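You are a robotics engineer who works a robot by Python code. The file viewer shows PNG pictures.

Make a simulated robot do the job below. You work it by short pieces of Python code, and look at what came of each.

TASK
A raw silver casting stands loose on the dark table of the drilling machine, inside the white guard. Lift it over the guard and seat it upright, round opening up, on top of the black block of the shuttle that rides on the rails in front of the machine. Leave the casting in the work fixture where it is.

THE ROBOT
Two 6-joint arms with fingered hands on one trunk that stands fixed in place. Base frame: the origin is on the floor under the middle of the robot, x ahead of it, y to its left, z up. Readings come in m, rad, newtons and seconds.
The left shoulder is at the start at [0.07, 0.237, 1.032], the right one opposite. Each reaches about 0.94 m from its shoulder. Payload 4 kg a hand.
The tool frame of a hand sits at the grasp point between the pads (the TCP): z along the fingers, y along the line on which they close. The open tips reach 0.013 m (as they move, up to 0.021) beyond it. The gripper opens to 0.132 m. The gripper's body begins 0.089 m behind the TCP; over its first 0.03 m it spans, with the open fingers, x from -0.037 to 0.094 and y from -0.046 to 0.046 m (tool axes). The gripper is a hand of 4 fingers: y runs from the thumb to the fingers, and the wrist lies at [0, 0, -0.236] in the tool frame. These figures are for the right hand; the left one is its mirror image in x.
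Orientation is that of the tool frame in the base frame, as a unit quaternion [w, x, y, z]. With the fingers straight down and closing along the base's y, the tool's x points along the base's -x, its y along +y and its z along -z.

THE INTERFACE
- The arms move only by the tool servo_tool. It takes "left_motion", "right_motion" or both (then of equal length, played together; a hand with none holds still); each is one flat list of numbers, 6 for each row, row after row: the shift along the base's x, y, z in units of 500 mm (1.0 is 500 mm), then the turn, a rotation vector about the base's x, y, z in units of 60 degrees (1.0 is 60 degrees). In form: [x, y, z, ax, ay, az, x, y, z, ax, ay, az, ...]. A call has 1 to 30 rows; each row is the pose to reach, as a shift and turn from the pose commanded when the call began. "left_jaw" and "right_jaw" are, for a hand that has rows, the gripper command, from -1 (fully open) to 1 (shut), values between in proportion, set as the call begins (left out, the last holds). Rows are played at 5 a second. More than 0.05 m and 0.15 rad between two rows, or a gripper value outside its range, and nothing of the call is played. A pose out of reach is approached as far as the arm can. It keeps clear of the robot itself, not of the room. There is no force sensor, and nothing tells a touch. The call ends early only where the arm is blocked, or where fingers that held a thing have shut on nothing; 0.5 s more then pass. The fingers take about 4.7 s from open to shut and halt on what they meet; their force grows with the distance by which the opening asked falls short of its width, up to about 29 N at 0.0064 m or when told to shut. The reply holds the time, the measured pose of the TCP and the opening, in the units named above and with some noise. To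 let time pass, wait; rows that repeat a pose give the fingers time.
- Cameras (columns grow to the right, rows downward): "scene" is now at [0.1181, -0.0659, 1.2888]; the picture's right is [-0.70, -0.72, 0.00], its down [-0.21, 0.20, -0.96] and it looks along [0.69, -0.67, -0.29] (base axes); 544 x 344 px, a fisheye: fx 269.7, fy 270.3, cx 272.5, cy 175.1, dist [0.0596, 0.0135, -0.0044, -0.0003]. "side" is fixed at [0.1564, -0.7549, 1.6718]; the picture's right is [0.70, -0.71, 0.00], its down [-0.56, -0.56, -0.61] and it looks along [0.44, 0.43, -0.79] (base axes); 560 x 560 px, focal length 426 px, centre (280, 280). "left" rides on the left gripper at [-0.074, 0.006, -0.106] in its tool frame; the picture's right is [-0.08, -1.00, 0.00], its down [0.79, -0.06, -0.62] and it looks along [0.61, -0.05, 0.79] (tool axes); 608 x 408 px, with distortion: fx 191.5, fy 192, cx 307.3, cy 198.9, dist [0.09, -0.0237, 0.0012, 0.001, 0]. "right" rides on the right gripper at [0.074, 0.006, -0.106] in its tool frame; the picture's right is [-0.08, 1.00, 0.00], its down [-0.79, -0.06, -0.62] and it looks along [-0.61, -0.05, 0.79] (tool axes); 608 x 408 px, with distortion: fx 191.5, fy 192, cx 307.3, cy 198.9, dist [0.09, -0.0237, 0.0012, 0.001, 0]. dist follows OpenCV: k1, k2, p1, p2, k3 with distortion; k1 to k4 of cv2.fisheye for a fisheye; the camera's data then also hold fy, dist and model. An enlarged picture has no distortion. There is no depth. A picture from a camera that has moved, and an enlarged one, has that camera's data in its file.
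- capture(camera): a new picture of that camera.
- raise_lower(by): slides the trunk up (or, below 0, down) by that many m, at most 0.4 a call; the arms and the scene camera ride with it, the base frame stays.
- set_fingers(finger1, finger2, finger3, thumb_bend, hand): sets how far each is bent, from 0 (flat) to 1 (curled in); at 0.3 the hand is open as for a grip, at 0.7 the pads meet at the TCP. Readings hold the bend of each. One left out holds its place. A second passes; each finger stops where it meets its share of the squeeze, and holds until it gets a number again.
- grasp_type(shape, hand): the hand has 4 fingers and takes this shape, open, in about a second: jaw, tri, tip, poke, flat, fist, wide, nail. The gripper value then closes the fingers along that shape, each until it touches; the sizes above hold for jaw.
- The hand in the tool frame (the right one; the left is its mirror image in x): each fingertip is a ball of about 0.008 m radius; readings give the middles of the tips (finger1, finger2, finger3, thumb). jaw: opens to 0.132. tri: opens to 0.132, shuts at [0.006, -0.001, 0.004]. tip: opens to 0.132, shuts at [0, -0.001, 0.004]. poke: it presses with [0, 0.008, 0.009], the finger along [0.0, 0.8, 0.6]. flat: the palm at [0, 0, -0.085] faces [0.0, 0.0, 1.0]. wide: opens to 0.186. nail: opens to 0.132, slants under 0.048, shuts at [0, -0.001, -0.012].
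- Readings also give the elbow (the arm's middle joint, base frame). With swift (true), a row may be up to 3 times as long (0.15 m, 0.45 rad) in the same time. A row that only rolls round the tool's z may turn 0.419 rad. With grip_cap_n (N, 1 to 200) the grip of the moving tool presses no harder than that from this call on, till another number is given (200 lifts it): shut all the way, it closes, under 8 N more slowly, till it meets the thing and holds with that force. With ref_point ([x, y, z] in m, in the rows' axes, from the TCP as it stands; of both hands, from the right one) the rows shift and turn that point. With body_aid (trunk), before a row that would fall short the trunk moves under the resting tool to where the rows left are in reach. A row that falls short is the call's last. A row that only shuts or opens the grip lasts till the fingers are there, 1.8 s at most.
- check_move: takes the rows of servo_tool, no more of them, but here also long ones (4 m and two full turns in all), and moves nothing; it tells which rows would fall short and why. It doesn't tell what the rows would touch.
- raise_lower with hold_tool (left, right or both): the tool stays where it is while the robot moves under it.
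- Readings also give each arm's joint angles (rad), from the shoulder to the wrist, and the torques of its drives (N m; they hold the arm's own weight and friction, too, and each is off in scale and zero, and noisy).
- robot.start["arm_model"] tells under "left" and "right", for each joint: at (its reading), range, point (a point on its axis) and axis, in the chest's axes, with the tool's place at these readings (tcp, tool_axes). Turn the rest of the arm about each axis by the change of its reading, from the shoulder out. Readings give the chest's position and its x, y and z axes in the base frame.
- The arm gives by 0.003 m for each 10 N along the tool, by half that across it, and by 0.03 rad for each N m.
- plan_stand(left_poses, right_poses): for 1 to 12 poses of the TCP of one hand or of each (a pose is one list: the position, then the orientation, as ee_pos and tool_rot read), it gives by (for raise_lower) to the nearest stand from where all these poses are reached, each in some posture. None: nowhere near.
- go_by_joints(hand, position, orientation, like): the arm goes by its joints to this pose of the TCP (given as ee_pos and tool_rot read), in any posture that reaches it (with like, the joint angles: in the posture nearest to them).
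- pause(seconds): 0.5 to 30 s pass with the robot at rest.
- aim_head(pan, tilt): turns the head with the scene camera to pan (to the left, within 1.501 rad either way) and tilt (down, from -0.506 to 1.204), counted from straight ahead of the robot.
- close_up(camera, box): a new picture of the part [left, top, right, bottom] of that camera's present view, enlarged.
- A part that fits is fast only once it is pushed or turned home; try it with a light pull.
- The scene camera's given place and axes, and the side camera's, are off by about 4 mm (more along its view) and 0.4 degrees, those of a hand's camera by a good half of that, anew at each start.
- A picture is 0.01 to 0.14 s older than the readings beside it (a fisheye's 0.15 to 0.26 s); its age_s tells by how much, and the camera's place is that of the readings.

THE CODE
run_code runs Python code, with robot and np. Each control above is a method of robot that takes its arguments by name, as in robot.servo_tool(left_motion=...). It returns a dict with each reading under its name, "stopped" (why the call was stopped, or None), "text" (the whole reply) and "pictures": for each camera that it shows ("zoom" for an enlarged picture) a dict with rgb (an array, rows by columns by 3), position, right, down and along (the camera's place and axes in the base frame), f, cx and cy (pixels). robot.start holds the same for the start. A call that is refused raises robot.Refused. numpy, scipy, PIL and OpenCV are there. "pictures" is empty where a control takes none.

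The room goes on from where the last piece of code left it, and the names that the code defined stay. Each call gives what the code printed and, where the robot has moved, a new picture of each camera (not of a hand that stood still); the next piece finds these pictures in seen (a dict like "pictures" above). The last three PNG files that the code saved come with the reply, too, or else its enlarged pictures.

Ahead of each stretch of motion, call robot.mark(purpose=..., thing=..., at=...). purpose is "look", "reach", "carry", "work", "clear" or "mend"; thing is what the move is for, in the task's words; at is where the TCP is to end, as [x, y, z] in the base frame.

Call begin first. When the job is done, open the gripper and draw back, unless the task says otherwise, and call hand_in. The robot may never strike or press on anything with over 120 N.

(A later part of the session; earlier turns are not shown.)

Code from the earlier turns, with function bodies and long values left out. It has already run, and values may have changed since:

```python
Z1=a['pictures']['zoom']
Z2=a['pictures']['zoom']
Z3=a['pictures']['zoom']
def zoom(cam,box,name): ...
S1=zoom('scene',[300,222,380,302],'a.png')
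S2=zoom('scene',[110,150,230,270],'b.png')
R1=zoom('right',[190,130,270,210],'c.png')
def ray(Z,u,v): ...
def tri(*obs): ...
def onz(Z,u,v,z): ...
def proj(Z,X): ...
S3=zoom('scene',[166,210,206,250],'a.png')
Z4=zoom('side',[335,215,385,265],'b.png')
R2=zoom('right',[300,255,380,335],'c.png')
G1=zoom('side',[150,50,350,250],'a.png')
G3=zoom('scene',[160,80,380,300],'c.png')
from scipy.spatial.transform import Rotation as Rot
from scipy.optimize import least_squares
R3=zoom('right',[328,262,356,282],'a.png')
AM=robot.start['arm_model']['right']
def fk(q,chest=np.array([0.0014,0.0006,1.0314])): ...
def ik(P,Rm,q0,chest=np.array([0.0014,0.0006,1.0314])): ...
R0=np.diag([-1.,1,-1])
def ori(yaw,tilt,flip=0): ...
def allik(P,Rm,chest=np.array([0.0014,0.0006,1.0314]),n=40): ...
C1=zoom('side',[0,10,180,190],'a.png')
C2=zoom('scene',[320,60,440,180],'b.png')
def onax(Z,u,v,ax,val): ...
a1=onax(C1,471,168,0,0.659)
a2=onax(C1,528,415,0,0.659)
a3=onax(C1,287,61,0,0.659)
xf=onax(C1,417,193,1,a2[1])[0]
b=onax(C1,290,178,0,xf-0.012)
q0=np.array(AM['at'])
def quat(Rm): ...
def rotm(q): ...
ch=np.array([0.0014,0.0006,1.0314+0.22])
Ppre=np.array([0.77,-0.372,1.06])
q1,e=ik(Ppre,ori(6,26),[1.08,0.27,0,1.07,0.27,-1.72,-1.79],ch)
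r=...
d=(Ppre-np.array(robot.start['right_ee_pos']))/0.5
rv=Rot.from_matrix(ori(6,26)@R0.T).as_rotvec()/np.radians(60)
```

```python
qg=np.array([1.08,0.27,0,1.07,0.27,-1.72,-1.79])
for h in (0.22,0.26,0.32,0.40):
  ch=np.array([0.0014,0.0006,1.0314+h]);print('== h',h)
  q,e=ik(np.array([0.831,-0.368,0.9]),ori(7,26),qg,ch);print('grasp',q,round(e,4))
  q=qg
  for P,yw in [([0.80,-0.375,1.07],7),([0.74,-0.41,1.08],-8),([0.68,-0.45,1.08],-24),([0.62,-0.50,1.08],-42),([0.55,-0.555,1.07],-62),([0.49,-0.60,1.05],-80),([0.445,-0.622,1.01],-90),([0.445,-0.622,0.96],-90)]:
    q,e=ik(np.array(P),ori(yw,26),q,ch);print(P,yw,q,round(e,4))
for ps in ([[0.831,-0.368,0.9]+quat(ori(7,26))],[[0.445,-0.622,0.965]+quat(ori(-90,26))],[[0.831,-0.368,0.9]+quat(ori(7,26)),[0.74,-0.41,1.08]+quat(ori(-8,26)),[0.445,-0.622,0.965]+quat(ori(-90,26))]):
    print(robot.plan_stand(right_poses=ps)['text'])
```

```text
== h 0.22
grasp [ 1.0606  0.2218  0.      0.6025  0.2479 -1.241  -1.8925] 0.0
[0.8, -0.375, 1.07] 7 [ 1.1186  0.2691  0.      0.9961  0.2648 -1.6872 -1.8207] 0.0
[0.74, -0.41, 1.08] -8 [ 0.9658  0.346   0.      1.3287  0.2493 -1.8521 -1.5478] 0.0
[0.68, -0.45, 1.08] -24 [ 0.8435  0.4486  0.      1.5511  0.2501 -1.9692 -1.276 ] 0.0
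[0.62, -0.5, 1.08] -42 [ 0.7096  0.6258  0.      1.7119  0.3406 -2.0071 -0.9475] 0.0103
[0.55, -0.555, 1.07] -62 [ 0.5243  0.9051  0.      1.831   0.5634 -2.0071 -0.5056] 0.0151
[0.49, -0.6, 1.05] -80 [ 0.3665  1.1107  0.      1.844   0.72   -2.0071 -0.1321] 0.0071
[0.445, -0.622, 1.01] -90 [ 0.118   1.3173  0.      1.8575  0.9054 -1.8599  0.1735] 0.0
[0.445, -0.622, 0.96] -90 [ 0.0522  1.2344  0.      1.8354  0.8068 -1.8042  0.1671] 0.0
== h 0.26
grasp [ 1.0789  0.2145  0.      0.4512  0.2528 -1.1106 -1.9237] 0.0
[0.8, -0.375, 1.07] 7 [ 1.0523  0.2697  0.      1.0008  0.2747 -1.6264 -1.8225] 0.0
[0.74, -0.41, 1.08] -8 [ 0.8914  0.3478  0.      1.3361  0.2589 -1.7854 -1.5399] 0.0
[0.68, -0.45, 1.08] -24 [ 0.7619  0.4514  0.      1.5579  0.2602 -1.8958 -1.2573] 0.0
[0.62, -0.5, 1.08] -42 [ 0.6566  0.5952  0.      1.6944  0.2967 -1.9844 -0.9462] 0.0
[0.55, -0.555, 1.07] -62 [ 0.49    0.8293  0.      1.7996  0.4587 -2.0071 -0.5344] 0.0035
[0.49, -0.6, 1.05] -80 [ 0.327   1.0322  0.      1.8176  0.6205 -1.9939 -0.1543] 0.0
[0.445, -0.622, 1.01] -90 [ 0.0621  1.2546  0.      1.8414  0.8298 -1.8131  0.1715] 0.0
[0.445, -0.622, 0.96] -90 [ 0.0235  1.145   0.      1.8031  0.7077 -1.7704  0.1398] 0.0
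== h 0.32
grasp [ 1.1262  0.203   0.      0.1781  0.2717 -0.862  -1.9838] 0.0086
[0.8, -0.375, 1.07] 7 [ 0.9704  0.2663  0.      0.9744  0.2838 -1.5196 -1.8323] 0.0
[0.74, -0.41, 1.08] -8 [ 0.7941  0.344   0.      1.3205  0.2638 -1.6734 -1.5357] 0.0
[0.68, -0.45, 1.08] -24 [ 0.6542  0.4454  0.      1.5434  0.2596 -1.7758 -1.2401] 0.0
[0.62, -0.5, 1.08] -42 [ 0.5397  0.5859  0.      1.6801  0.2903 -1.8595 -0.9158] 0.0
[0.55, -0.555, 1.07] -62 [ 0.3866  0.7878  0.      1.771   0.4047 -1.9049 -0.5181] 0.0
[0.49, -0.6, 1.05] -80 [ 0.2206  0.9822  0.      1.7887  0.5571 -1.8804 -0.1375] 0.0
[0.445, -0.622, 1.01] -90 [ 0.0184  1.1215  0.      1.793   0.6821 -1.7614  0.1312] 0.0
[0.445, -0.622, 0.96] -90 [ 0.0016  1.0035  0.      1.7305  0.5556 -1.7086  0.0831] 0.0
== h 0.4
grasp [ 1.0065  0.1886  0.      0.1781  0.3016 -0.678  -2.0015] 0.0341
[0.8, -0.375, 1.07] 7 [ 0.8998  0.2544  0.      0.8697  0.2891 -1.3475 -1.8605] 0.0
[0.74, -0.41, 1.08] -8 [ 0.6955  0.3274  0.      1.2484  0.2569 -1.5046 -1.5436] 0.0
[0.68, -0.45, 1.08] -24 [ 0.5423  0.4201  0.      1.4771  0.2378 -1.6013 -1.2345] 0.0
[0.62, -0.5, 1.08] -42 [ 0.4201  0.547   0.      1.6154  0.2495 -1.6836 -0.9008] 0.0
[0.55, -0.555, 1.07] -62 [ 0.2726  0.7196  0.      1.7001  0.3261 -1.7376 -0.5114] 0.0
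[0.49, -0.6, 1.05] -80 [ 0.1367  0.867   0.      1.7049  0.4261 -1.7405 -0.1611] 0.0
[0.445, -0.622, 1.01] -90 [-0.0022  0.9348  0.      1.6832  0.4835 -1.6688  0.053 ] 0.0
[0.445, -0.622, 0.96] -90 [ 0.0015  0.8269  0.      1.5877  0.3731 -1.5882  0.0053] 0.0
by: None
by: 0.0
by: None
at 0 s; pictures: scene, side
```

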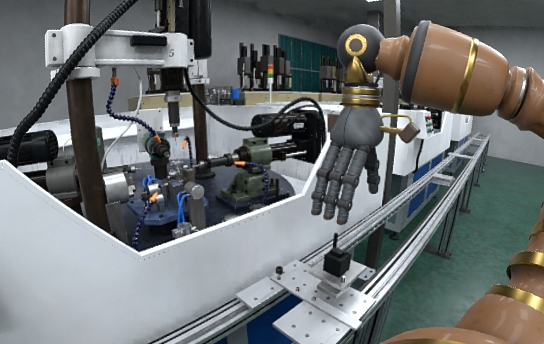

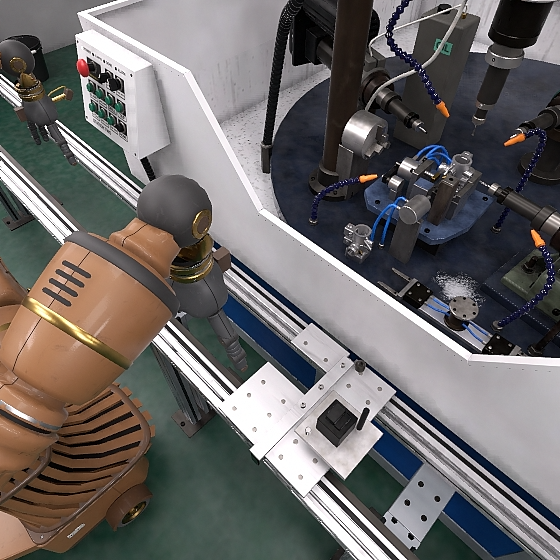

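```python
P0=np.array(robot.start['right_ee_pos'])
for flip in (0,180):
  for tilt in (22,26,30,35,45):
    Rm=ori(7,tilt,flip);P=np.array([0.831,-0.368,0.9])
    t=robot.plan_stand(right_poses=[list(map(float,P))+quat(Rm)])['text']
    rv=Rot.from_matrix(Rm@R0.T).as_rotvec()/np.radians(60)
    c=robot.check_move(right_motion=list(map(float,np.r_[(P-P0)/.5,rv])))['text'].split('\n')[0]
    print(flip,tilt,t,'|',c)
```

```text
0 22 by: None | right hand would fall short: row 1 (row 1: joint 2 at its end (1 is at the shoulder); short by 0.37 m and 0.244 rad; another posture of the arm reaches the last pose; with body_aid the robot looks for a place from which the rows are in reach)
0 26 by: None | right hand would fall short: row 1 (row 1: joint 2 at its end (1 is at the shoulder); short by 0.358 m and 0.297 rad; another posture of the arm reaches the last pose; with body_aid the robot looks for a place from which the rows are in reach)
0 30 by: 0.0 | right hand would fall short: row 1 (row 1: joint 2 at its end (1 is at the shoulder); short by 0.346 m and 0.314 rad; another posture of the arm reaches the last pose; with body_aid the robot looks for a place from which the rows are in reach)
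0 35 by: 0.0 | right hand would fall short: row 1 (row 1: joint 2 at its end (1 is at the shoulder); short by 0.329 m and 0.367 rad; another posture of the arm reaches the last pose; with body_aid the robot looks for a place from which the rows are in reach)
0 45 by: 0.0 | right hand would fall short: row 1 (row 1: joint 2 at its end (1 is at the shoulder); short by 0.282 m and 0.384 rad; another posture of the arm reaches the last pose; with body_aid the robot looks for a place from which the rows are in reach)
180 22 by: None | right hand would fall short: row 1 (row 1: joint 2 at its end (1 is at the shoulder); short by 0.305 m and 1.623 rad; another posture of the arm reaches the last pose; with body_aid the robot looks for a place from which the rows are in reach)
180 26 by: None | right hand would fall short: row 1 (row 1: joint 2, 6 at its end (1 is at the shoulder); short by 0.273 m and 1.431 rad; another posture of the arm reaches the last pose; with body_aid the robot looks for a place from which the rows are in reach)
180 30 by: 0.0 | right hand would fall short: row 1 (row 1: joint 2, 6 at its end (1 is at the shoulder); short by 0.252 m and 1.344 rad; another posture of the arm reaches the last pose; with body_aid the robot looks for a place from which the rows are in reach)
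180 35 by: 0.0 | right hand would fall short: row 1 (row 1: joint 2, 6 at its end (1 is at the shoulder); short by 0.243 m and 1.309 rad; another posture of the arm reaches the last pose; with body_aid the robot looks for a place from which the rows are in reach)
180 45 by: 0.0 | right hand would fall short: row 1 (row 1: joint 6 at its end (1 is at the shoulder); short by 0.215 m and 1.169 rad; another posture of the arm reaches the last pose; with body_aid the robot looks for a place from which the rows are in reach)
at 0 s; pictures: scene, side
```

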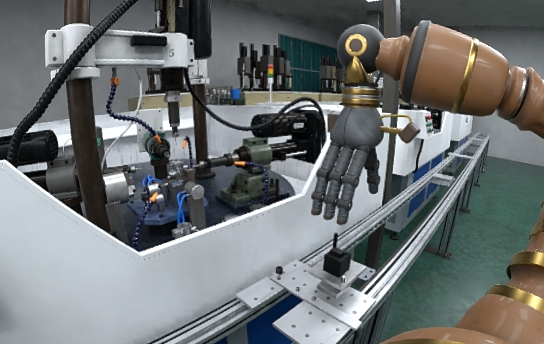

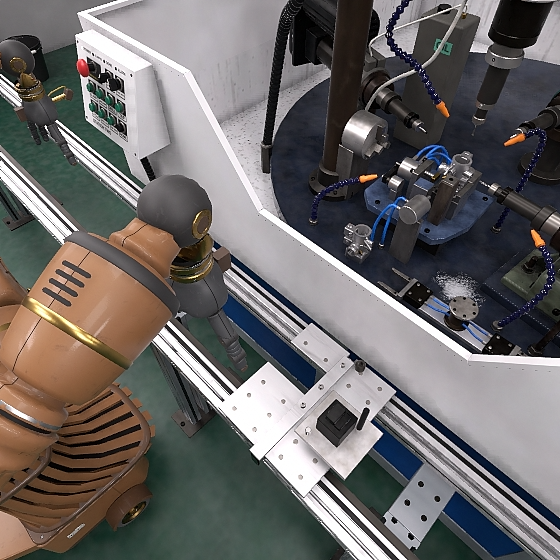

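```python
def ori2(yaw,tilt,lean):
    return Rot.from_euler('z',yaw,degrees=True).as_matrix()@Rot.from_euler('x',lean,degrees=True).as_matrix()@Rot.from_euler('y',-tilt,degrees=True).as_matrix()@R0
print(ori2(7,25,6))
qp=np.array([1.08,0.27,0,1.07,-2.75,1.72,1.3])
def CH(h): return np.array([0.0014,0.0006,1.0314+h])
for lean in (4,6,8):
  for h in (0.12,0.2):
    for P in ([0.828,-0.369,0.895],[0.828,-0.369,0.97],[0.80,-0.37,1.05],[0.74,-0.38,1.08]):
        q,e=ik(np.array(P),ori2(7.5,25,lean),qp,CH(h));print(lean,h,P,q,round(e,4))
for h in (0.37,0.42):
  for name,path in (('yaw0',[([0.82,-0.37,1.07],7),([0.72,-0.45,1.075],5),([0.6,-0.55,1.07],2),([0.5,-0.61,1.03],0),([0.44,-0.62,0.99],0),([0.44,-0.62,0.96],0)]),('yaw-90',[([0.74,-0.41,1.08],-8),([0.62,-0.50,1.08],-42),([0.49,-0.60,1.05],-70),([0.445,-0.622,0.96],-70),([0.445,-0.622,0.96],-80),([0.445,-0.622,0.96],-90)])):
    q=qp;print(h,name)
    for P,yw in path:
        q,e=ik(np.array(P),ori2(yw,25,6),q,CH(h));print('  ',P,yw,q,round(e,4),fk(q,CH(h))[2][3])
q1,e=ik(np.array([0.78,-0.372,1.06]),ori2(7.5,25,6),qp,CH(.2));print(q1,e)
for s in np.linspace(0,1,11):
    p,r,pts=fk(q0+(q1-q0)*s,CH(.2));print(round(s,1),p,'z',r[:,2],'elbow',pts[3],'wrist',pts[5])
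```

```text
[[-0.9049 -0.1212  0.4079]
 [-0.0666  0.9871  0.1455]
 [-0.4203  0.1045 -0.9013]]
4 0.12 [0.828, -0.369, 0.895] [ 1.1618  0.2527  0.      0.6836 -2.8369  1.4616  1.27  ] 0.0
4 0.12 [0.828, -0.369, 0.97] [ 1.2718  0.2533  0.      0.6905 -2.8587  1.5753  1.2858] 0.0
4 0.12 [0.8, -0.37, 1.05] [ 1.3098  0.2713  0.      0.8654 -2.8485  1.7838  1.3271] 0.0
4 0.12 [0.74, -0.38, 1.08] [ 1.2033  0.3419  0.      1.1966 -2.7478  2.0029  1.3998] 0.0
4 0.2 [0.828, -0.369, 0.895] [ 1.1061  0.2443  0.      0.5578 -2.8224  1.2859  1.2282] 0.0
4 0.2 [0.828, -0.369, 0.97] [ 1.1562  0.2524  0.      0.6798 -2.8358  1.4524  1.2683] 0.0
4 0.2 [0.8, -0.37, 1.05] [ 1.1489  0.2796  0.      0.936  -2.8144  1.6946  1.3291] 0.0
4 0.2 [0.74, -0.38, 1.08] [ 1.0274  0.3592  0.      1.2725 -2.7071  1.9004  1.4116] 0.0
6 0.12 [0.828, -0.369, 0.895] [ 1.1764  0.2621  0.      0.6511 -2.8019  1.4566  1.2664] 0.0
6 0.12 [0.828, -0.369, 0.97] [ 1.2856  0.2627  0.      0.6593 -2.8252  1.5699  1.2862] 0.0
6 0.12 [0.8, -0.37, 1.05] [ 1.3188  0.2814  0.      0.8425 -2.8137  1.7805  1.3357] 0.0
6 0.12 [0.74, -0.38, 1.08] [ 1.2082  0.3535  0.      1.1797 -2.708   1.9992  1.4175] 0.0
6 0.2 [0.828, -0.369, 0.895] [ 1.1273  0.2532  0.      0.5129 -2.7861  1.2771  1.2156] 0.0
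6 0.2 [0.828, -0.369, 0.97] [ 1.171   0.2618  0.      0.647  -2.8008  1.4474  1.2642] 0.0
6 0.2 [0.8, -0.37, 1.05] [ 1.1573  0.2899  0.      0.9143 -2.7781  1.6922  1.3353] 0.0
6 0.2 [0.74, -0.38, 1.08] [ 1.032   0.3712  0.      1.2559 -2.6666  1.8965  1.4264] 0.0
8 0.12 [0.828, -0.369, 0.895] [ 1.1924  0.2711  0.      0.6152 -2.7677  1.4504  1.2611] 0.0
8 0.12 [0.828, -0.369, 0.97] [ 1.3005  0.2718  0.      0.6253 -2.7924  1.5634  1.2852] 0.0
8 0.12 [0.8, -0.37, 1.05] [ 1.328   0.2913  0.      0.8187 -2.7794  1.7765  1.3435] 0.0
8 0.12 [0.74, -0.38, 1.08] [ 1.2129  0.3649  0.      1.1626 -2.6687  1.9948  1.4345] 0.0
8 0.2 [0.828, -0.369, 0.895] [ 1.1529  0.2617  0.      0.4589 -2.7506  1.2649  1.1998] 0.0
8 0.2 [0.828, -0.369, 0.97] [ 1.1872  0.2708  0.      0.6107 -2.7664  1.4412  1.2586] 0.0
8 0.2 [0.8, -0.37, 1.05] [ 1.166   0.3     0.      0.8916 -2.7424  1.6891  1.3407] 0.0
8 0.2 [0.74, -0.38, 1.08] [ 1.0365  0.3829  0.      1.2389 -2.6266  1.892   1.4403] 0.0
0.37 yaw0
   [0.82, -0.37, 1.07] 7 [ 1.0685  0.2614  0.      0.6391 -2.7791  1.3396  1.2507] 0.0 [ 0.3897 -0.3287  1.2625]
   [0.72, -0.45, 1.075] 5 [ 0.724   0.498   0.      1.1953 -2.5369  1.5562  1.3559] 0.0 [ 0.3032 -0.4073  1.1866]
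   [0.6, -0.55, 1.07] 2 [ 0.3297  0.9336  0.      1.4733 -2.0868  1.4175  1.4866] 0.0 [ 0.1698 -0.5241  1.2101]
   [0.5, -0.61, 1.03] 0 [-0.442   1.571   0.      1.5466 -1.3904  0.7166  1.4613] 0.0054 [ 0.0995 -0.5945  1.3884]
   [0.44, -0.62, 0.99] 0 [-0.5911  1.571   0.      1.4813 -1.2274  0.66    1.2776] 0.0297 [ 0.0972 -0.5945  1.3843]
   [0.44, -0.62, 0.96] 0 [-0.6846  1.571   0.      1.5022 -1.2091  0.5159  1.2614] 0.0152 [ 0.0954 -0.5945  1.382 ]
0.37 yaw-90
   [0.74, -0.41, 1.08] -8 [ 0.7407  0.375   0.      1.2448 -2.7486  1.5645  1.6237] 0.0 [ 0.3193 -0.3673  1.1768]
   [0.62, -0.5, 1.08] -42 [ 0.4236  0.6383  0.      1.661  -2.7148  1.6796  2.3154] 0.0 [ 0.218  -0.4496  1.1522]
   [0.49, -0.6, 1.05] -70 [-0.0025  1.112   0.      1.8025 -2.4328  1.5246  3.002 ] 0.0054 [ 0.1021 -0.5574  1.2429]
   [0.445, -0.622, 0.96] -70 [-0.209   1.1005  0.      1.713  -2.467   1.2873  3.002 ] 0.0128 [ 0.0681 -0.5555  1.2363]
   [0.445, -0.622, 0.96] -80 [-0.0551  0.9627  0.      1.6427 -2.5808  1.4807  3.002 ] 0.0253 [ 0.0912 -0.5302  1.1955]
   [0.445, -0.622, 0.96] -90 [ 0.0824  0.8509  0.      1.5517 -2.7061  1.6352  3.002 ] 0.0399 [ 0.1218 -0.5055  1.1688]
0.42 yaw0
   [0.82, -0.37, 1.07] 7 [ 1.0744  0.2519  0.      0.4831 -2.7708  1.1966  1.2015] 0.0 [ 0.3913 -0.3254  1.314 ]
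   [0.72, -0.45, 1.075] 5 [ 0.6783  0.4774  0.      1.1278 -2.5448  1.4513  1.3178] 0.0 [ 0.2953 -0.4007  1.2235]
   [0.6, -0.55, 1.07] 2 [ 0.2898  0.8736  0.      1.4122 -2.1318  1.3403  1.4319] 0.0 [ 0.1669 -0.5108  1.2401]
   [0.5, -0.61, 1.03] 0 [-0.2435  1.2692  0.      1.4962 -1.6902  0.8816  1.4433] 0.0 [ 0.0759 -0.5783  1.3409]
   [0.44, -0.62, 0.99] 0 [-0.7419  1.571   0.      1.517  -1.203   0.4268  1.2562] 0.004 [ 0.0943 -0.5945  1.4306]
   [0.44, -0.62, 0.96] 0 [-0.4857  1.2816  0.      1.4699 -1.5706  0.646   1.3237] 0.0 [ 0.0511 -0.5796  1.3467]
0.42 yaw-90
   [0.74, -0.41, 1.08] -8 [ 0.6912  0.3602  0.      1.1818 -2.7549  1.4551  1.6024] 0.0 [ 0.3091 -0.3624  1.2133]
   [0.62, -0.5, 1.08] -42 [ 0.3614  0.602   0.      1.6065 -2.7539  1.5697  2.3048] 0.0 [ 0.2049 -0.439   1.1865]
   [0.49, -0.6, 1.05] -70 [-0.0509  1.0215  0.      1.7576 -2.5325  1.4402  2.9925] 0.0 [ 0.0929 -0.5417  1.2632]
   [0.445, -0.622, 0.96] -70 [-0.228   0.9846  0.      1.6565 -2.591   1.1999  3.002 ] 0.0009 [ 0.0569 -0.5346  1.2515]
   [0.445, -0.622, 0.96] -80 [-0.0859  0.8786  0.      1.5763 -2.6647  1.3675  3.002 ] 0.0166 [ 0.0827 -0.512   1.2211]
   [0.445, -0.622, 0.96] -90 [ 0.0468  0.7931  0.      1.4755 -2.7471  1.5048  3.002 ] 0.034 [ 0.1142 -0.4914  1.202 ]
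[ 1.1061  0.3127  0.      1.0469 -2.7458  1.7699  1.3667] 4.956629674661882e-09
0.0 [ 0.3142 -0.4405  1.3271] z [ 0.0002  0.     -1.    ] elbow [-0.0089 -0.4988  1.464 ] wrist [ 0.3142 -0.4405  1.5634]
0.1 [ 0.3503 -0.4936  1.3224] z [ 0.1628  0.0212 -0.9864] elbow [ 0.0049 -0.5421  1.4088] wrist [ 0.3119 -0.4986  1.5555]
0.2 [ 0.3892 -0.542   1.309 ] z [ 0.2999  0.044  -0.953 ] elbow [ 0.0295 -0.5731  1.3503] wrist [ 0.3184 -0.5524  1.5342]
0.3 [ 0.4318 -0.5823  1.286 ] z [ 0.4059  0.065  -0.9116] elbow [ 0.0643 -0.5906  1.2921] wrist [ 0.336  -0.5977  1.5014]
0.4 [ 0.479  -0.6102  1.2541] z [ 0.4795  0.0839 -0.8735] elbow [ 0.1076 -0.5939  1.2376] wrist [ 0.3657 -0.63    1.4605]
0.5 [ 0.5308 -0.6216  1.2155] z [ 0.5223  0.102  -0.8467] elbow [ 0.1571 -0.5829  1.1896] wrist [ 0.4075 -0.6457  1.4156]
0.6 [ 0.5862 -0.6131  1.1737] z [ 0.5371  0.1207 -0.8348] elbow [ 0.2101 -0.5579  1.1507] wrist [ 0.4594 -0.6417  1.371 ]
0.7 [ 0.6428 -0.5829  1.1333] z [ 0.5278  0.1396 -0.8378] elbow [ 0.2633 -0.52    1.1226] wrist [ 0.5181 -0.6159  1.3313]
0.8 [ 0.6967 -0.5308  1.0986] z [ 0.4986  0.1551 -0.8529] elbow [ 0.3132 -0.4707  1.106 ] wrist [ 0.579  -0.5675  1.3001]
0.9 [ 0.7439 -0.4593  1.0733] z [ 0.4554  0.1608 -0.8756] elbow [ 0.3565 -0.412   1.1011] wrist [ 0.6363 -0.4973  1.2803]
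1.0 [ 0.78  -0.372  1.06 ] z [ 0.4066  0.1491 -0.9013] elbow [ 0.3901 -0.3463  1.1069] wrist [ 0.684  -0.4072  1.273 ]
at 0 s; pictures: none, as the robot has not moved
```

```python
robot.mark(purpose='reach',thing='raw silver casting',at=[0.828,-0.369,0.895])
r=robot.raise_lower(by=0.20);print(r['text'])
sc=robot.capture(camera='scene')['pictures']['scene']
import cv2
def projfull(C,X):
    d=np.array(X)-C['position'];x,y,z=d@C['right'],d@C['down'],d@C['along']
    K=np.array([[C['f'],0,C['cx']],[0,C.get('fy',C['f']),C['cy']],[0,0,1]])
    if C.get('model')=='fisheye':
        return cv2.fisheye.projectPoints(np.array([[[x,y,z]]]),np.zeros(3),np.zeros(3),K,np.array(C['dist']))[0].ravel()
    return cv2.projectPoints(np.array([[[x,y,z]]]),np.zeros(3),np.zeros(3),K,np.array(C.get('dist',np.zeros(5))))[0].ravel()
def zoomat(cam,X,half,name):
    C=robot.capture(camera=cam)['pictures'][cam];u,v=projfull(C,X);H,W=C['rgb'].shape[:2]
    return zoom(cam,[int(max(0,u-half)),int(max(0,v-half)),int(min(W,u+half)),int(min(H,v+half))],name)
S5=zoomat('scene',[0.83,-0.372,0.88],20,'a.png')
S6=zoomat('scene',[0.44,-0.628,0.87],25,'b.png')
R4=zoomat('right',[0.83,-0.372,0.88],20,'c.png')
```

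```text
t: 3.0
left_ee_pos: [0.4352, 0.3699, 1.1802]
left_tool_rot: [-0.001, 0.0, 1.0, -0.001]
left_width: 0.1317
left_shape: jaw
left_bend: [0.3, 0.3, 0.3, 0.3]
left_fingertips: [[-0.0231, 0.075, 0.0054], [-0.0009, 0.0734, 0.0055], [0.0232, 0.0749, 0.0052], [0.0005, -0.0761, 0.0042]]
left_joint angles: [-0.051, 2.559, 0.0, 2.004, -0.641, 1.162, -1.318]
left_joint torques: [7.64, 10.61, 0.43, -9.03, -0.05, 0.01, 0.02]
left_elbow: [0.1143, 0.435, 1.5302]
right_ee_pos: [0.3134, -0.441, 1.3264]
right_tool_rot: [0.0, 0.0, 1.0, 0.0]
right_width: 0.1323
right_shape: jaw
right_bend: [0.3, 0.3, 0.3, 0.3]
right_fingertips: [[0.0233, 0.0736, 0.0056], [0.0001, 0.0742, 0.0047], [-0.0231, 0.0733, 0.0048], [-0.0002, -0.0753, 0.0041]]
right_joint angles: [0.459, 2.318, 0.0, 1.897, -0.742, 1.798, 1.815]
right_joint torques: [0.87, 16.37, 0.24, -8.36, 0.22, 0.2, 0.02]
right_elbow: [-0.0102, -0.5002, 1.4633]
trunk travel left (down, up): [-0.714, 0.226]
chest position: [0.0016, 0.0002, 1.2313]
chest axes: [[1.0, -0.0002, -0.0004], [0.0002, 1.0, 0.0], [0.0004, 0.0, 1.0]]
head pan, tilt: [-0.771, 0.297]
at 3 s; pictures: scene, right, left, side, a.png, b.png, c.png
```

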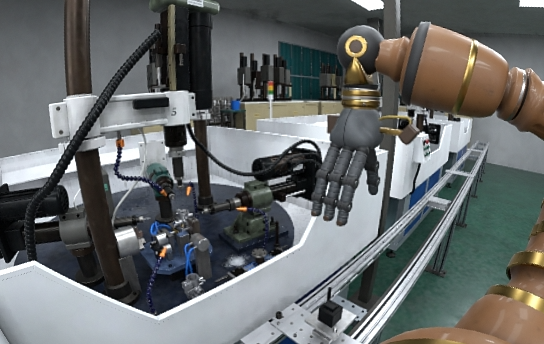

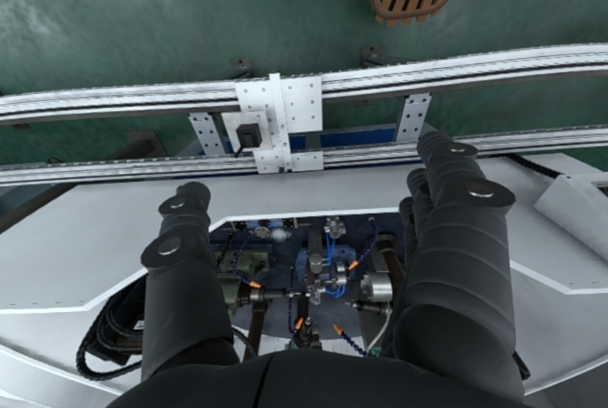

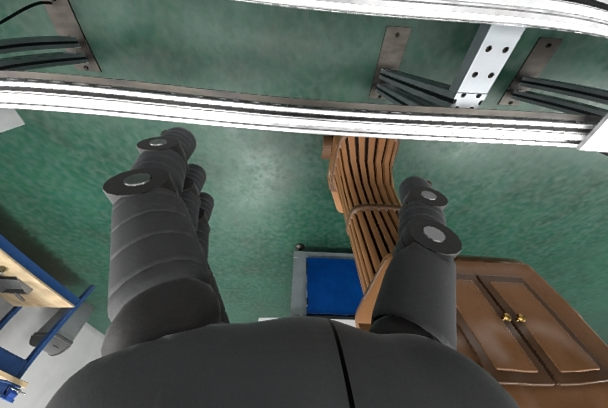

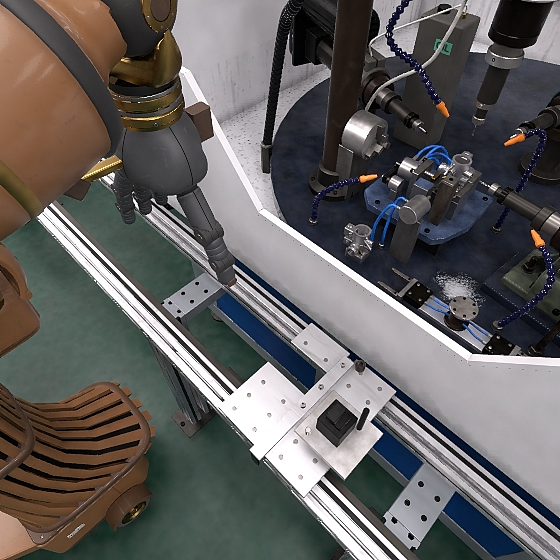

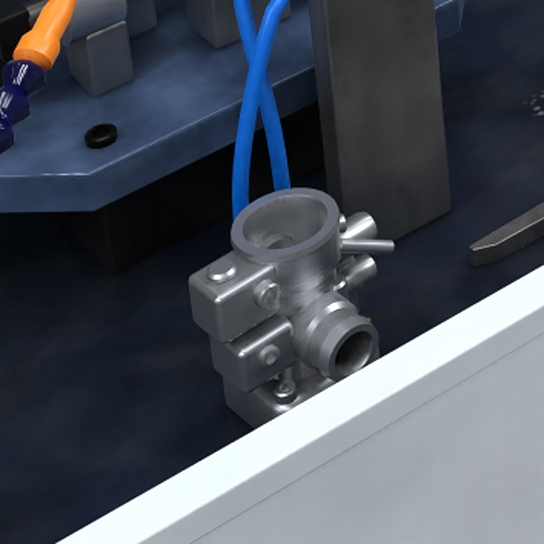

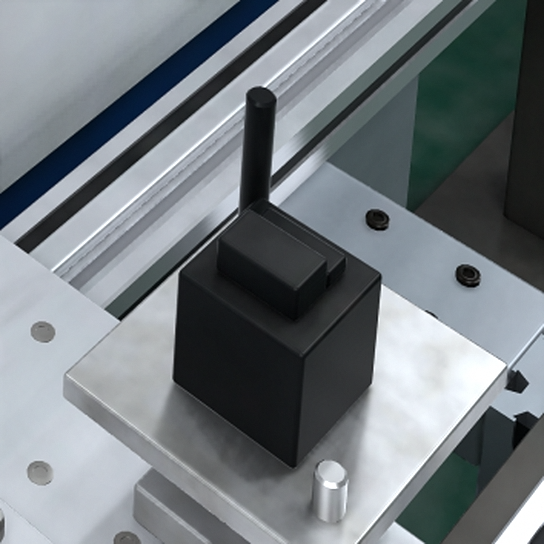

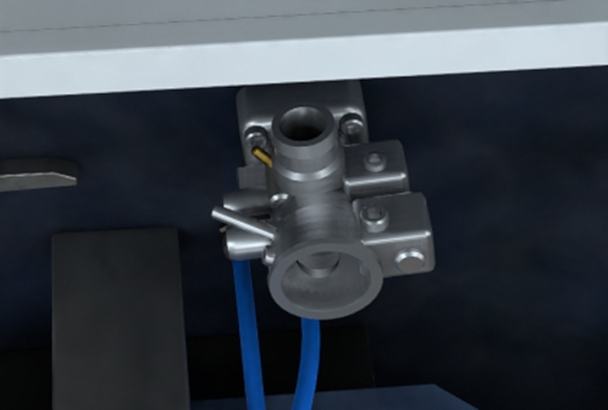

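```python
Ppre=np.array([0.77,-0.376,1.09]);Rg=ori(7,25)
q1,e=ik(Ppre,Rg,qg,CH(.2));print(q1,e)
try:
    r=robot.go_by_joints(hand='right',position=list(map(float,Ppre)),orientation=quat(Rg),like=list(map(float,q1)));print(r['text'])
except robot.Refused as ex: print('refused',ex)
```

```text
[ 1.1153  0.2917  0.      1.1409  0.2866 -1.8433 -1.7921] 1.798464034449025e-14
t: 11.0
left_ee_pos: [0.4353, 0.3696, 1.18]
left_tool_rot: [-0.001, 0.0, 1.0, -0.001]
left_width: 0.1317
left_shape: jaw
left_bend: [0.3, 0.3, 0.3, 0.3]
left_fingertips: [[-0.0231, 0.075, 0.0054], [-0.0009, 0.0734, 0.0055], [0.0232, 0.0749, 0.0052], [0.0005, -0.0761, 0.0042]]
left_joint angles: [-0.051, 2.56, 0.0, 2.002, -0.639, 1.164, -1.318]
left_joint torques: [7.54, 9.73, 0.35, -9.35, -0.11, 0.07, 0.06]
left_elbow: [0.1143, 0.435, 1.5302]
right_ee_pos: [0.7691, -0.3773, 1.0898]
right_tool_rot: [0.216, -0.059, 0.975, 0.015]
right_width: 0.1323
right_shape: jaw
right_bend: [0.3, 0.3, 0.3, 0.3]
right_fingertips: [[0.0233, 0.0736, 0.0056], [0.0001, 0.0742, 0.0047], [-0.0231, 0.0733, 0.0048], [-0.0002, -0.0753, 0.0041]]
right_joint angles: [1.117, 0.29, 0.0, 1.136, 0.288, -1.841, -1.791]
right_joint torques: [18.47, 4.26, -0.19, 8.89, 0.23, 0.45, 0.19]
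right_elbow: [0.3912, -0.3395, 1.1118]
trunk travel left (down, up): [-0.714, 0.226]
chest position: [0.0015, 0.0002, 1.2316]
chest axes: [[1.0, -0.0002, -0.0003], [0.0002, 1.0, 0.0], [0.0003, 0.0, 1.0]]
head pan, tilt: [-0.771, 0.297]
at 11 s; pictures: scene, right, side
```

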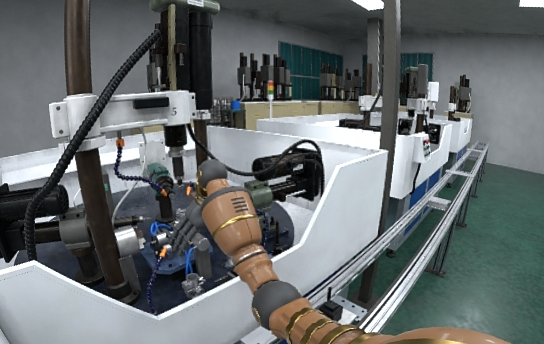

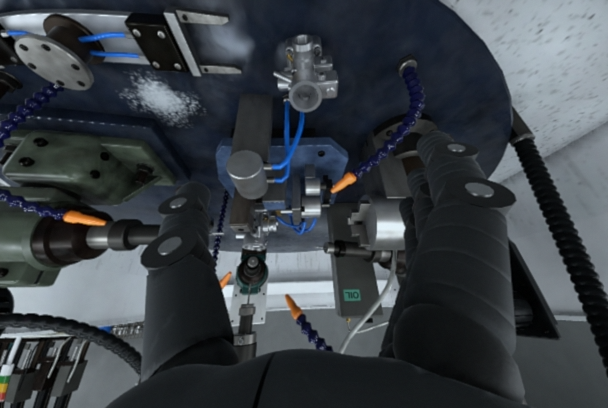

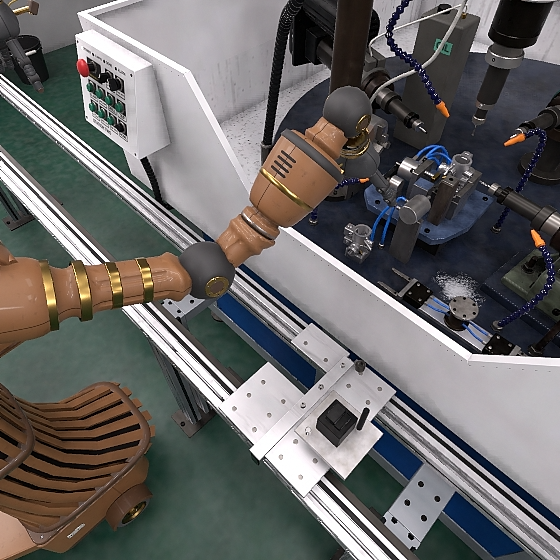

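```python
rPre=r
R5=zoom('right',[250,25,365,125],'a.png')
R6=zoom('right',[210,40,450,220],'b.png')
Z6=zoom('side',[310,395,365,450],'c.png')
print(R5['rgb'].shape,R6['rgb'].shape)
```

```text
(410, 608, 3) (410, 608, 3)
at 11 s; pictures: a.png, b.png, c.png
```

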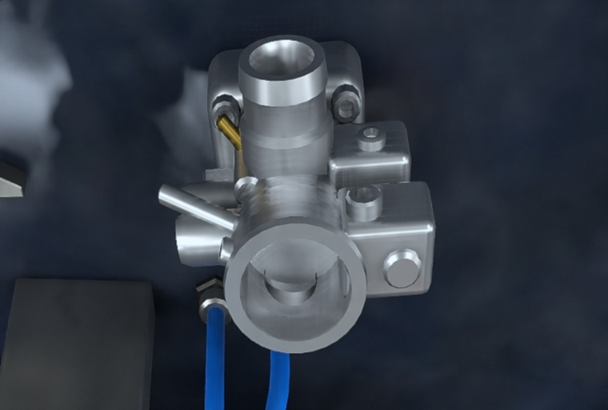

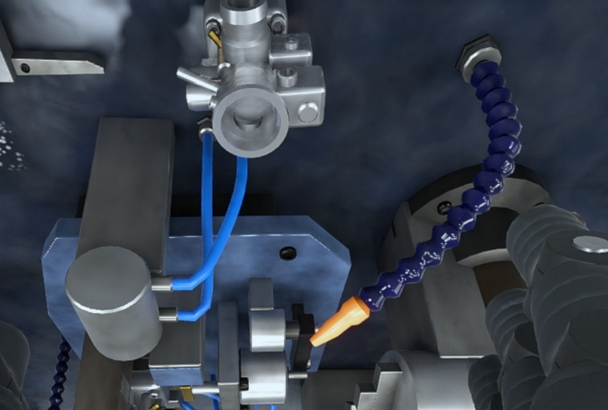

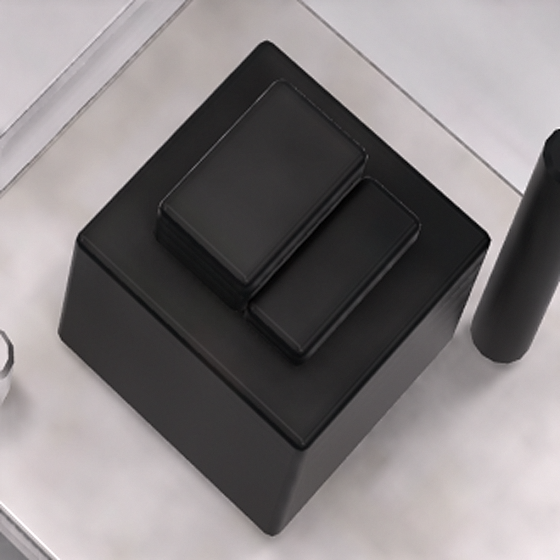

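```python
def camname(Z):
    for n,v in globals().items():
        if v is Z and n not in('Z','_'):
            if n in('G1','C1') or n[0]=='Z': return 'side'
            if n in('G2','G3','C2') or n[0]=='S': return 'scene'
            if n[0]=='R': return 'right'
OBS={
'rim':[(Z4,306,176),(S3,265,233),(R2,319,150),(R3,314,372),(S5,285,221),(R4,322,285),(R5,296,286)],
'bosstop':[(Z4,170,120),(S3,194,267),(R3,477,347),(S5,220,270),(R4,411,263),(R5,403,272)],
'bossside':[(Z4,166,219),(S3,247,297),(R3,406,247),(S5,270,296),(R4,374,212),(R5,364,194)],
'bossside2':[(Z4,129,299),(S5,272,356),(R4,375,158),(R5,371,133)],
'spigot':[(Z4,175,419),(S5,353,351),(R4,303,123),(R5,281,57)],
'tubeend':[(Z4,405,392),(R3,100,223),(S5,393,246),(R4,214,212),(R5,162,193)],
'nozzle':[(Z3,195,153),(S2,247,189),(R2,413,387),(R6,314,342)],
'cylface':[(Z3,255,230),(S2,420,185),(R2,188,326),(R6,107,276)],
'bolt':[(Z1,379,66),(S3,71,162),(S5,101,133),(R2,367,241),(R6,288,254)],
'b1':[(Z2,182,298),(S1,260,254),(R1,322,165),(S6,304,354)],
'b2':[(Z2,287,190),(S1,156,203),(R1,358,278),(S6,180,271)],
'b3':[(Z2,305,415),(S1,323,205),(R1,189,174),(S6,381,274)],
'b4':[(Z2,173,353),(S1,252,355),(R1,358,109),(S6,295,467)],
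'p1':[(Z6,160,206),(S1,253,205),(R1,293,207),(S6,295,288)],
'p2':[(Z6,280,80),(S1,189,173),(R1,314,283),(S6,219,238)],
'p3':[(Z6,247,284),(S1,279,187),(R1,241,212),(S6,326,260)],
'pin':[(Z2,456,254),(S1,223,75),(S6,261,95)],
'spin':[(Z2,130,361),(S1,284,349),(R1,345,82),(S6,331,472)],
}
OBS={k:[(camname(o[0]),)+o for o in v] for k,v in OBS.items()}
CAMS=['side','scene','right']
def corr(Z,c):
    A=np.c_[Z['right'],Z['down'],Z['along']];A2=A@Rot.from_rotvec(c[3:]).as_matrix()
    W={k:v for k,v in Z.items()};W['position']=Z['position']+A@c[:3];W['right'],W['down'],W['along']=A2.T;return W
KNOWN=[]
def BA(verbose=True):
    global CAL,PTS
    names=list(OBS);X0=np.array([tri(*[o[1:] for o in OBS[n]])[0] for n in names])
    sig={'side':np.r_[.003,.003,.005,[np.radians(.3)]*3],'scene':np.r_[.003,.003,.005,[np.radians(.3)]*3],'right':np.r_[.0017,.0017,.003,[np.radians(.17)]*3]}
    def f(x):
        cal={c:x[6*i:6*i+6] for i,c in enumerate(CAMS)};X=x[18:].reshape(-1,3);res=[cal[c]/sig[c] for c in CAMS]
        for n,P in zip(names,X):
            for c,Z,u,v in OBS[n]:
                W=corr(Z,cal[c]);d=np.linalg.norm(P-W['position'])
                res.append((proj(W,P)-[u,v])/np.hypot(1.5,Z['f']*0.0005/d))
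        for c,Z,u,v,P,s in KNOWN:
            W=corr(Z,cal[c]);res.append((proj(W,P)-[u,v])/(Z['f']*s/np.linalg.norm(P-W['position'])))
        return np.concatenate(res)
    s=least_squares(f,np.r_[np.zeros(18),X0.ravel()],loss='soft_l1',x_scale=0.001)
    CAL={c:s.x[6*i:6*i+6] for i,c in enumerate(CAMS)};PTS=dict(zip(names,s.x[18:].reshape(-1,3)))
    if verbose:
        print('rms',np.sqrt(np.mean(s.fun**2)),CAL)
        for n in names: print(n,PTS[n])
BA()
def cz(Z): return corr(Z,CAL[camname(Z)])
print('guard rear L',tri((cz(G1),317,443),(cz(S2),157,437)),'R',tri((cz(Z3),384,509),(cz(G3),343,273)))
print('guard front L',tri((cz(G1),304,455),(cz(S2),164,454)))
print('boss end',tri((cz(Z4),422,322),(cz(R3),128,285),(cz(R5),178,240)))
print('blk corners',tri((cz(Z4),108,143),(cz(R5),434,226),(cz(S5),216,299)),tri((cz(Z4),162,90),(cz(R5),430,292),(cz(S5),189,276)),tri((cz(Z4),98,210),(cz(R5),428,182),(cz(S5),221,343)))
print('hose',tri((cz(Z1),483,97),(cz(R6),172,284)),tri((cz(Z1),398,312),(cz(R5),212,296)), 'coolant base',tri((cz(Z1),18,178),(cz(R6),480,58)))
```

```text
rms 0.5842306915049629 {'side': array([ 0.0006, -0.0012,  0.0015,  0.0008, -0.0005, -0.0037]), 'scene': array([-0.0002, -0.002 , -0.0043,  0.0093, -0.0046,  0.0022]), 'right': array([-0.0002, -0.0001,  0.    , -0.0019, -0.0035, -0.0055])}
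rim [ 0.8313 -0.3715  0.9145]
bosstop [ 0.8243 -0.3388  0.9138]
bossside [ 0.8091 -0.3518  0.9014]
bossside2 [ 0.8057 -0.3482  0.8761]
spigot [ 0.7891 -0.3761  0.8711]
tubeend [ 0.8203 -0.4129  0.8856]
nozzle [ 0.9192 -0.3284  1.0096]
cylface [ 0.8729 -0.4536  0.9927]
bolt [ 0.938  -0.3373  0.92  ]
b1 [ 0.4134 -0.6005  0.8783]
b2 [ 0.4678 -0.601   0.8775]
b3 [ 0.4136 -0.6547  0.8773]
b4 [ 0.4135 -0.6011  0.8254]
p1 [ 0.4239 -0.6105  0.893 ]
p2 [ 0.4575 -0.6108  0.8937]
p3 [ 0.424  -0.6311  0.8928]
pin [ 0.4745 -0.6613  0.9176]
spin [ 0.3956 -0.5957  0.8418]
guard rear L (array([ 0.674 , -0.1826,  0.9679]), [0.0002, 0.0002]) R (array([ 0.6747, -0.7399,  0.9678]), [0.0004, 0.0004])
guard front L (array([ 0.6593, -0.1818,  0.9642]), [0.0007, 0.0007])
boss end (array([ 0.8298, -0.4079,  0.8951]), [0.0009, 0.0003, 0.0007])
blk corners (array([ 0.8126, -0.3311,  0.9099]), [0.0004, 0.0001, 0.0004]) (array([ 0.8335, -0.3289,  0.9102]), [0.0004, 0.0006, 0.0003]) (array([ 0.8128, -0.331 ,  0.8882]), [0.0004, 0.0003, 0.0004])
hose (array([ 0.8813, -0.4179,  0.9905]), [0.0007, 0.0007]) (array([ 0.892 , -0.4014,  0.8357]), [0.0005, 0.0005]) coolant base (array([ 0.8392, -0.2076,  0.8265]), [0.0002, 0.0002])
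at 11 s; pictures: none, as the robot has not moved
```

```python
from scipy.interpolate import PchipInterpolator, CubicSpline
CMD={'P':Ppre.copy(),'R':Rg.copy()}
def rows_for(wps,n,ease=True):
    P0,Rc=CMD['P'],CMD['R']
    V=np.array([np.zeros(6)]+[np.r_[np.array(P)-P0,Rot.from_matrix(Rm@Rc.T).as_rotvec()] for P,Rm in wps])
    dl=np.hypot(np.linalg.norm(np.diff(V[:,:3],axis=0),axis=1),0.15*np.linalg.norm(np.diff(V[:,3:],axis=0),axis=1))
    s=np.r_[0,np.cumsum(dl)];s/=s[-1]
    t=np.arange(1,n+1)/n
    if ease: t=0.35*t+0.65*(0.5-0.5*np.cos(np.pi*t))
    W=PchipInterpolator(s,V,axis=0)(t)
    return W,[float(x) for x in (W/np.r_[[.5]*3,[np.radians(60)]*3]).ravel()]
def show(r):
    print('t',r['t'],'stopped',r['stopped'])
    for k in('right_ee_pos','right_tool_rot','right_width','right_bend','right_fingertips','right_joint angles','right_joint torques','chest position'): print(' ',k,np.array(r[k]).tolist())
def move(wps,n,jaw=None,ease=True,**kw):
    W,rows=rows_for(wps,n,ease)
    if jaw is not None: kw['right_jaw']=jaw
    r=robot.servo_tool(right_motion=rows,**kw)
    CMD['P'],CMD['R']=np.array(wps[-1][0],float),wps[-1][1].copy()
    show(r)
    if r['stopped']: print(r['text'])
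    return r
def check(wps,n):
    W,rows=rows_for(wps,n);t=robot.check_move(right_motion=rows)['text'];print(t);return t
Rg=ori(6,24)
t=check([([0.815,-0.371,1.01],Rg),([0.828,-0.369,0.95],Rg),([0.828,-0.369,0.895],Rg)],12)
if 'short' not in t.split('\n')[0] or 'no row' in t:
    r=move([([0.815,-0.371,1.01],Rg),([0.828,-0.369,0.95],Rg)],9,jaw=-0.62)
    R7=zoomat('right',[0.828,-0.37,0.89],70,'a.png')
    Z7=zoomat('side',[0.79,-0.37,0.95],60,'b.png')
    S7=zoomat('scene',[0.80,-0.37,0.93],35,'c.png')
```

```text
every row is in reach
right fingertips at the last pose, as now bent (base frame): [[0.801, -0.297, 0.881], [0.822, -0.295, 0.89], [0.843, -0.293, 0.9], [0.837, -0.443, 0.891]]
t 13.2 stopped None
  right_ee_pos [0.8284, -0.3695, 0.9482]
  right_tool_rot [0.207, -0.052, 0.977, 0.012]
  right_width 0.104
  right_bend [0.38, 0.38, 0.38, 0.39]
  right_fingertips [[0.0222, 0.0607, 0.0057], [-0.0003, 0.0602, 0.0049], [-0.0234, 0.0604, 0.0052], [-0.0004, -0.063, 0.0045]]
  right_joint angles [1.127, 0.223, 0.0, 0.686, 0.216, -1.419, -1.848]
  right_joint torques [19.87, 3.86, -0.03, 10.46, 0.2, 0.39, 0.11]
  chest position [0.0015, 0.0002, 1.2316]
at 13 s; pictures: scene, right, side, a.png, b.png, c.png
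```

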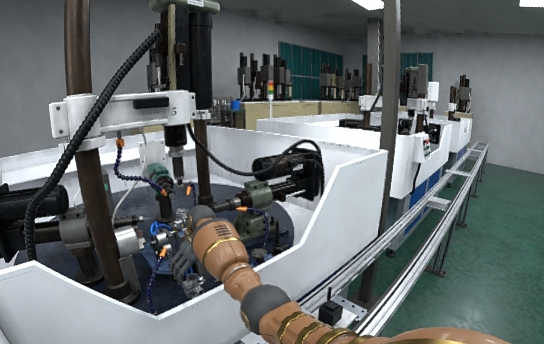

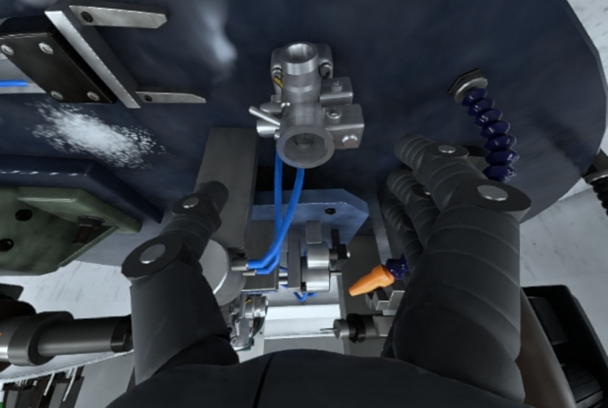

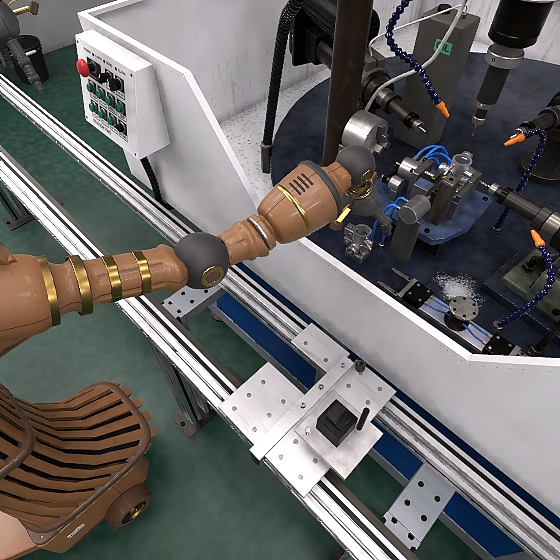

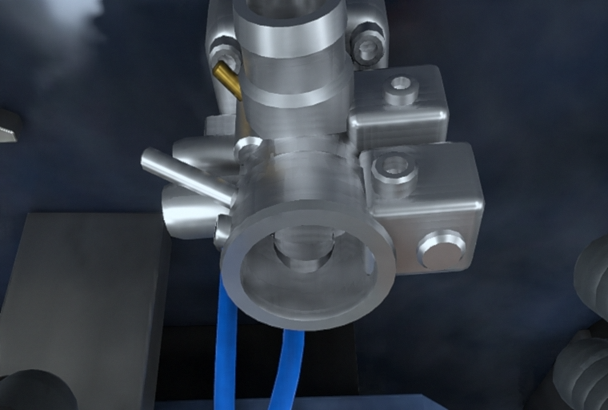

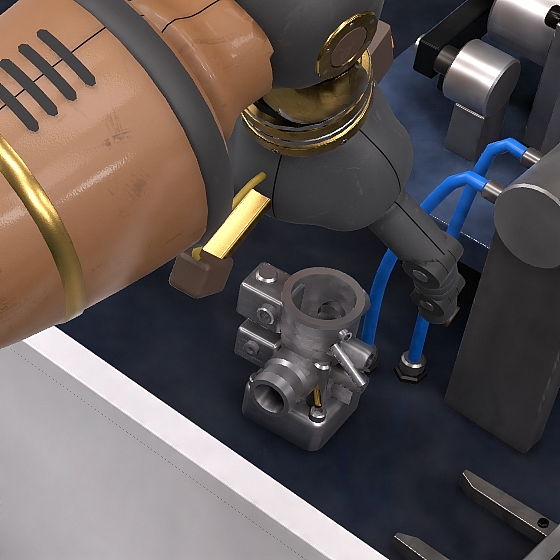

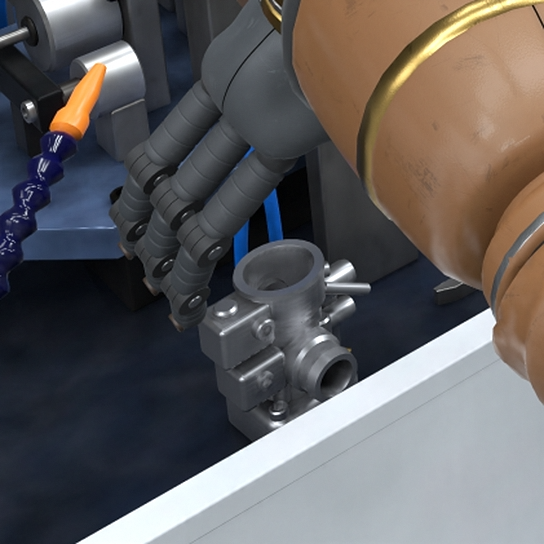

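```python
for k,uv in {'rim':(307,271),'bosstop':(441,255),'bossside':(395,164),'bossside2':(401,83),'tubeend':(145,158)}.items(): OBS[k].append(('right',R7)+uv)
BA()
be=tri((cz(Z4),422,322),(cz(R5),178,240),(cz(R7),165,210));print('boss end',be)
c=np.array(r['pictures']['right']['position']) if 'right' in r['pictures'] else R7['position'];print('cam',R7['position'])
Rg=ori(5,24)
ball=be[0]-0.0085*Rg[:,1]
Pg=ball-0.0045*Rg[:,2]+0.049*Rg[:,1];print('Pg',Pg)
for y in(-0.007,0.019): print('cam corner',Pg+Rg@np.array([0.096,y,-0.123]))
```

```text
rms 0.5860874351362938 {'side': array([ 0.0005, -0.0012,  0.0016,  0.0006, -0.0012, -0.0033]), 'scene': array([ 0.0001, -0.0017, -0.0048,  0.0089, -0.005 ,  0.002 ]), 'right': array([-0.    ,  0.0001, -0.0003, -0.0003, -0.0028, -0.0047])}
rim [ 0.8306 -0.3711  0.914 ]
bosstop [ 0.824  -0.3383  0.9134]
bossside [ 0.8085 -0.3512  0.901 ]
bossside2 [ 0.8051 -0.3476  0.8755]
spigot [ 0.7887 -0.3755  0.8705]
tubeend [ 0.8199 -0.4124  0.8849]
nozzle [ 0.9193 -0.328   1.0091]
cylface [ 0.8728 -0.4533  0.9921]
bolt [ 0.9376 -0.3367  0.9194]
b1 [ 0.4128 -0.6001  0.878 ]
b2 [ 0.4672 -0.6005  0.8772]
b3 [ 0.4131 -0.6543  0.877 ]
b4 [ 0.4129 -0.6007  0.8252]
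p1 [ 0.4234 -0.61    0.8927]
p2 [ 0.457  -0.6103  0.8934]
p3 [ 0.4235 -0.6307  0.8925]
pin [ 0.474  -0.6609  0.9173]
spin [ 0.395  -0.5953  0.8416]
boss end (array([ 0.8286, -0.4078,  0.8951]), [0.0011, 0.0003, 0.0009])
cam [ 0.7178 -0.376   1.0162]
Pg [ 0.8232 -0.3676  0.8992]
cam corner [ 0.6867 -0.3866  0.9725]
cam corner [ 0.6844 -0.3607  0.9725]
at 13 s; pictures: none, as the robot has not moved
```

```python
Pg=np.array([0.8245,-0.3675,0.901])
r=move([(Pg,Rg)],6)
R8=zoomat('right',[0.828,-0.37,0.89],100,'a.png')
Z8=zoomat('side',[0.78,-0.37,0.92],55,'b.png')
S8=zoomat('scene',[0.80,-0.37,0.92],30,'c.png')
```

```text
t 14.9 stopped None
  right_ee_pos [0.8262, -0.3684, 0.9021]
  right_tool_rot [0.209, -0.043, 0.977, 0.01]
  right_width 0.104
  right_bend [0.38, 0.38, 0.38, 0.39]
  right_fingertips [[0.0222, 0.0607, 0.0057], [-0.0003, 0.0602, 0.0049], [-0.0234, 0.0604, 0.0052], [-0.0004, -0.063, 0.0045]]
  right_joint angles [1.077, 0.216, 0.0, 0.648, 0.215, -1.328, -1.838]
  right_joint torques [19.8, 5.13, 0.13, 10.53, 0.23, 0.46, 0.11]
  chest position [0.0016, 0.0002, 1.2316]
at 15 s; pictures: scene, right, side, a.png, b.png, c.png
```

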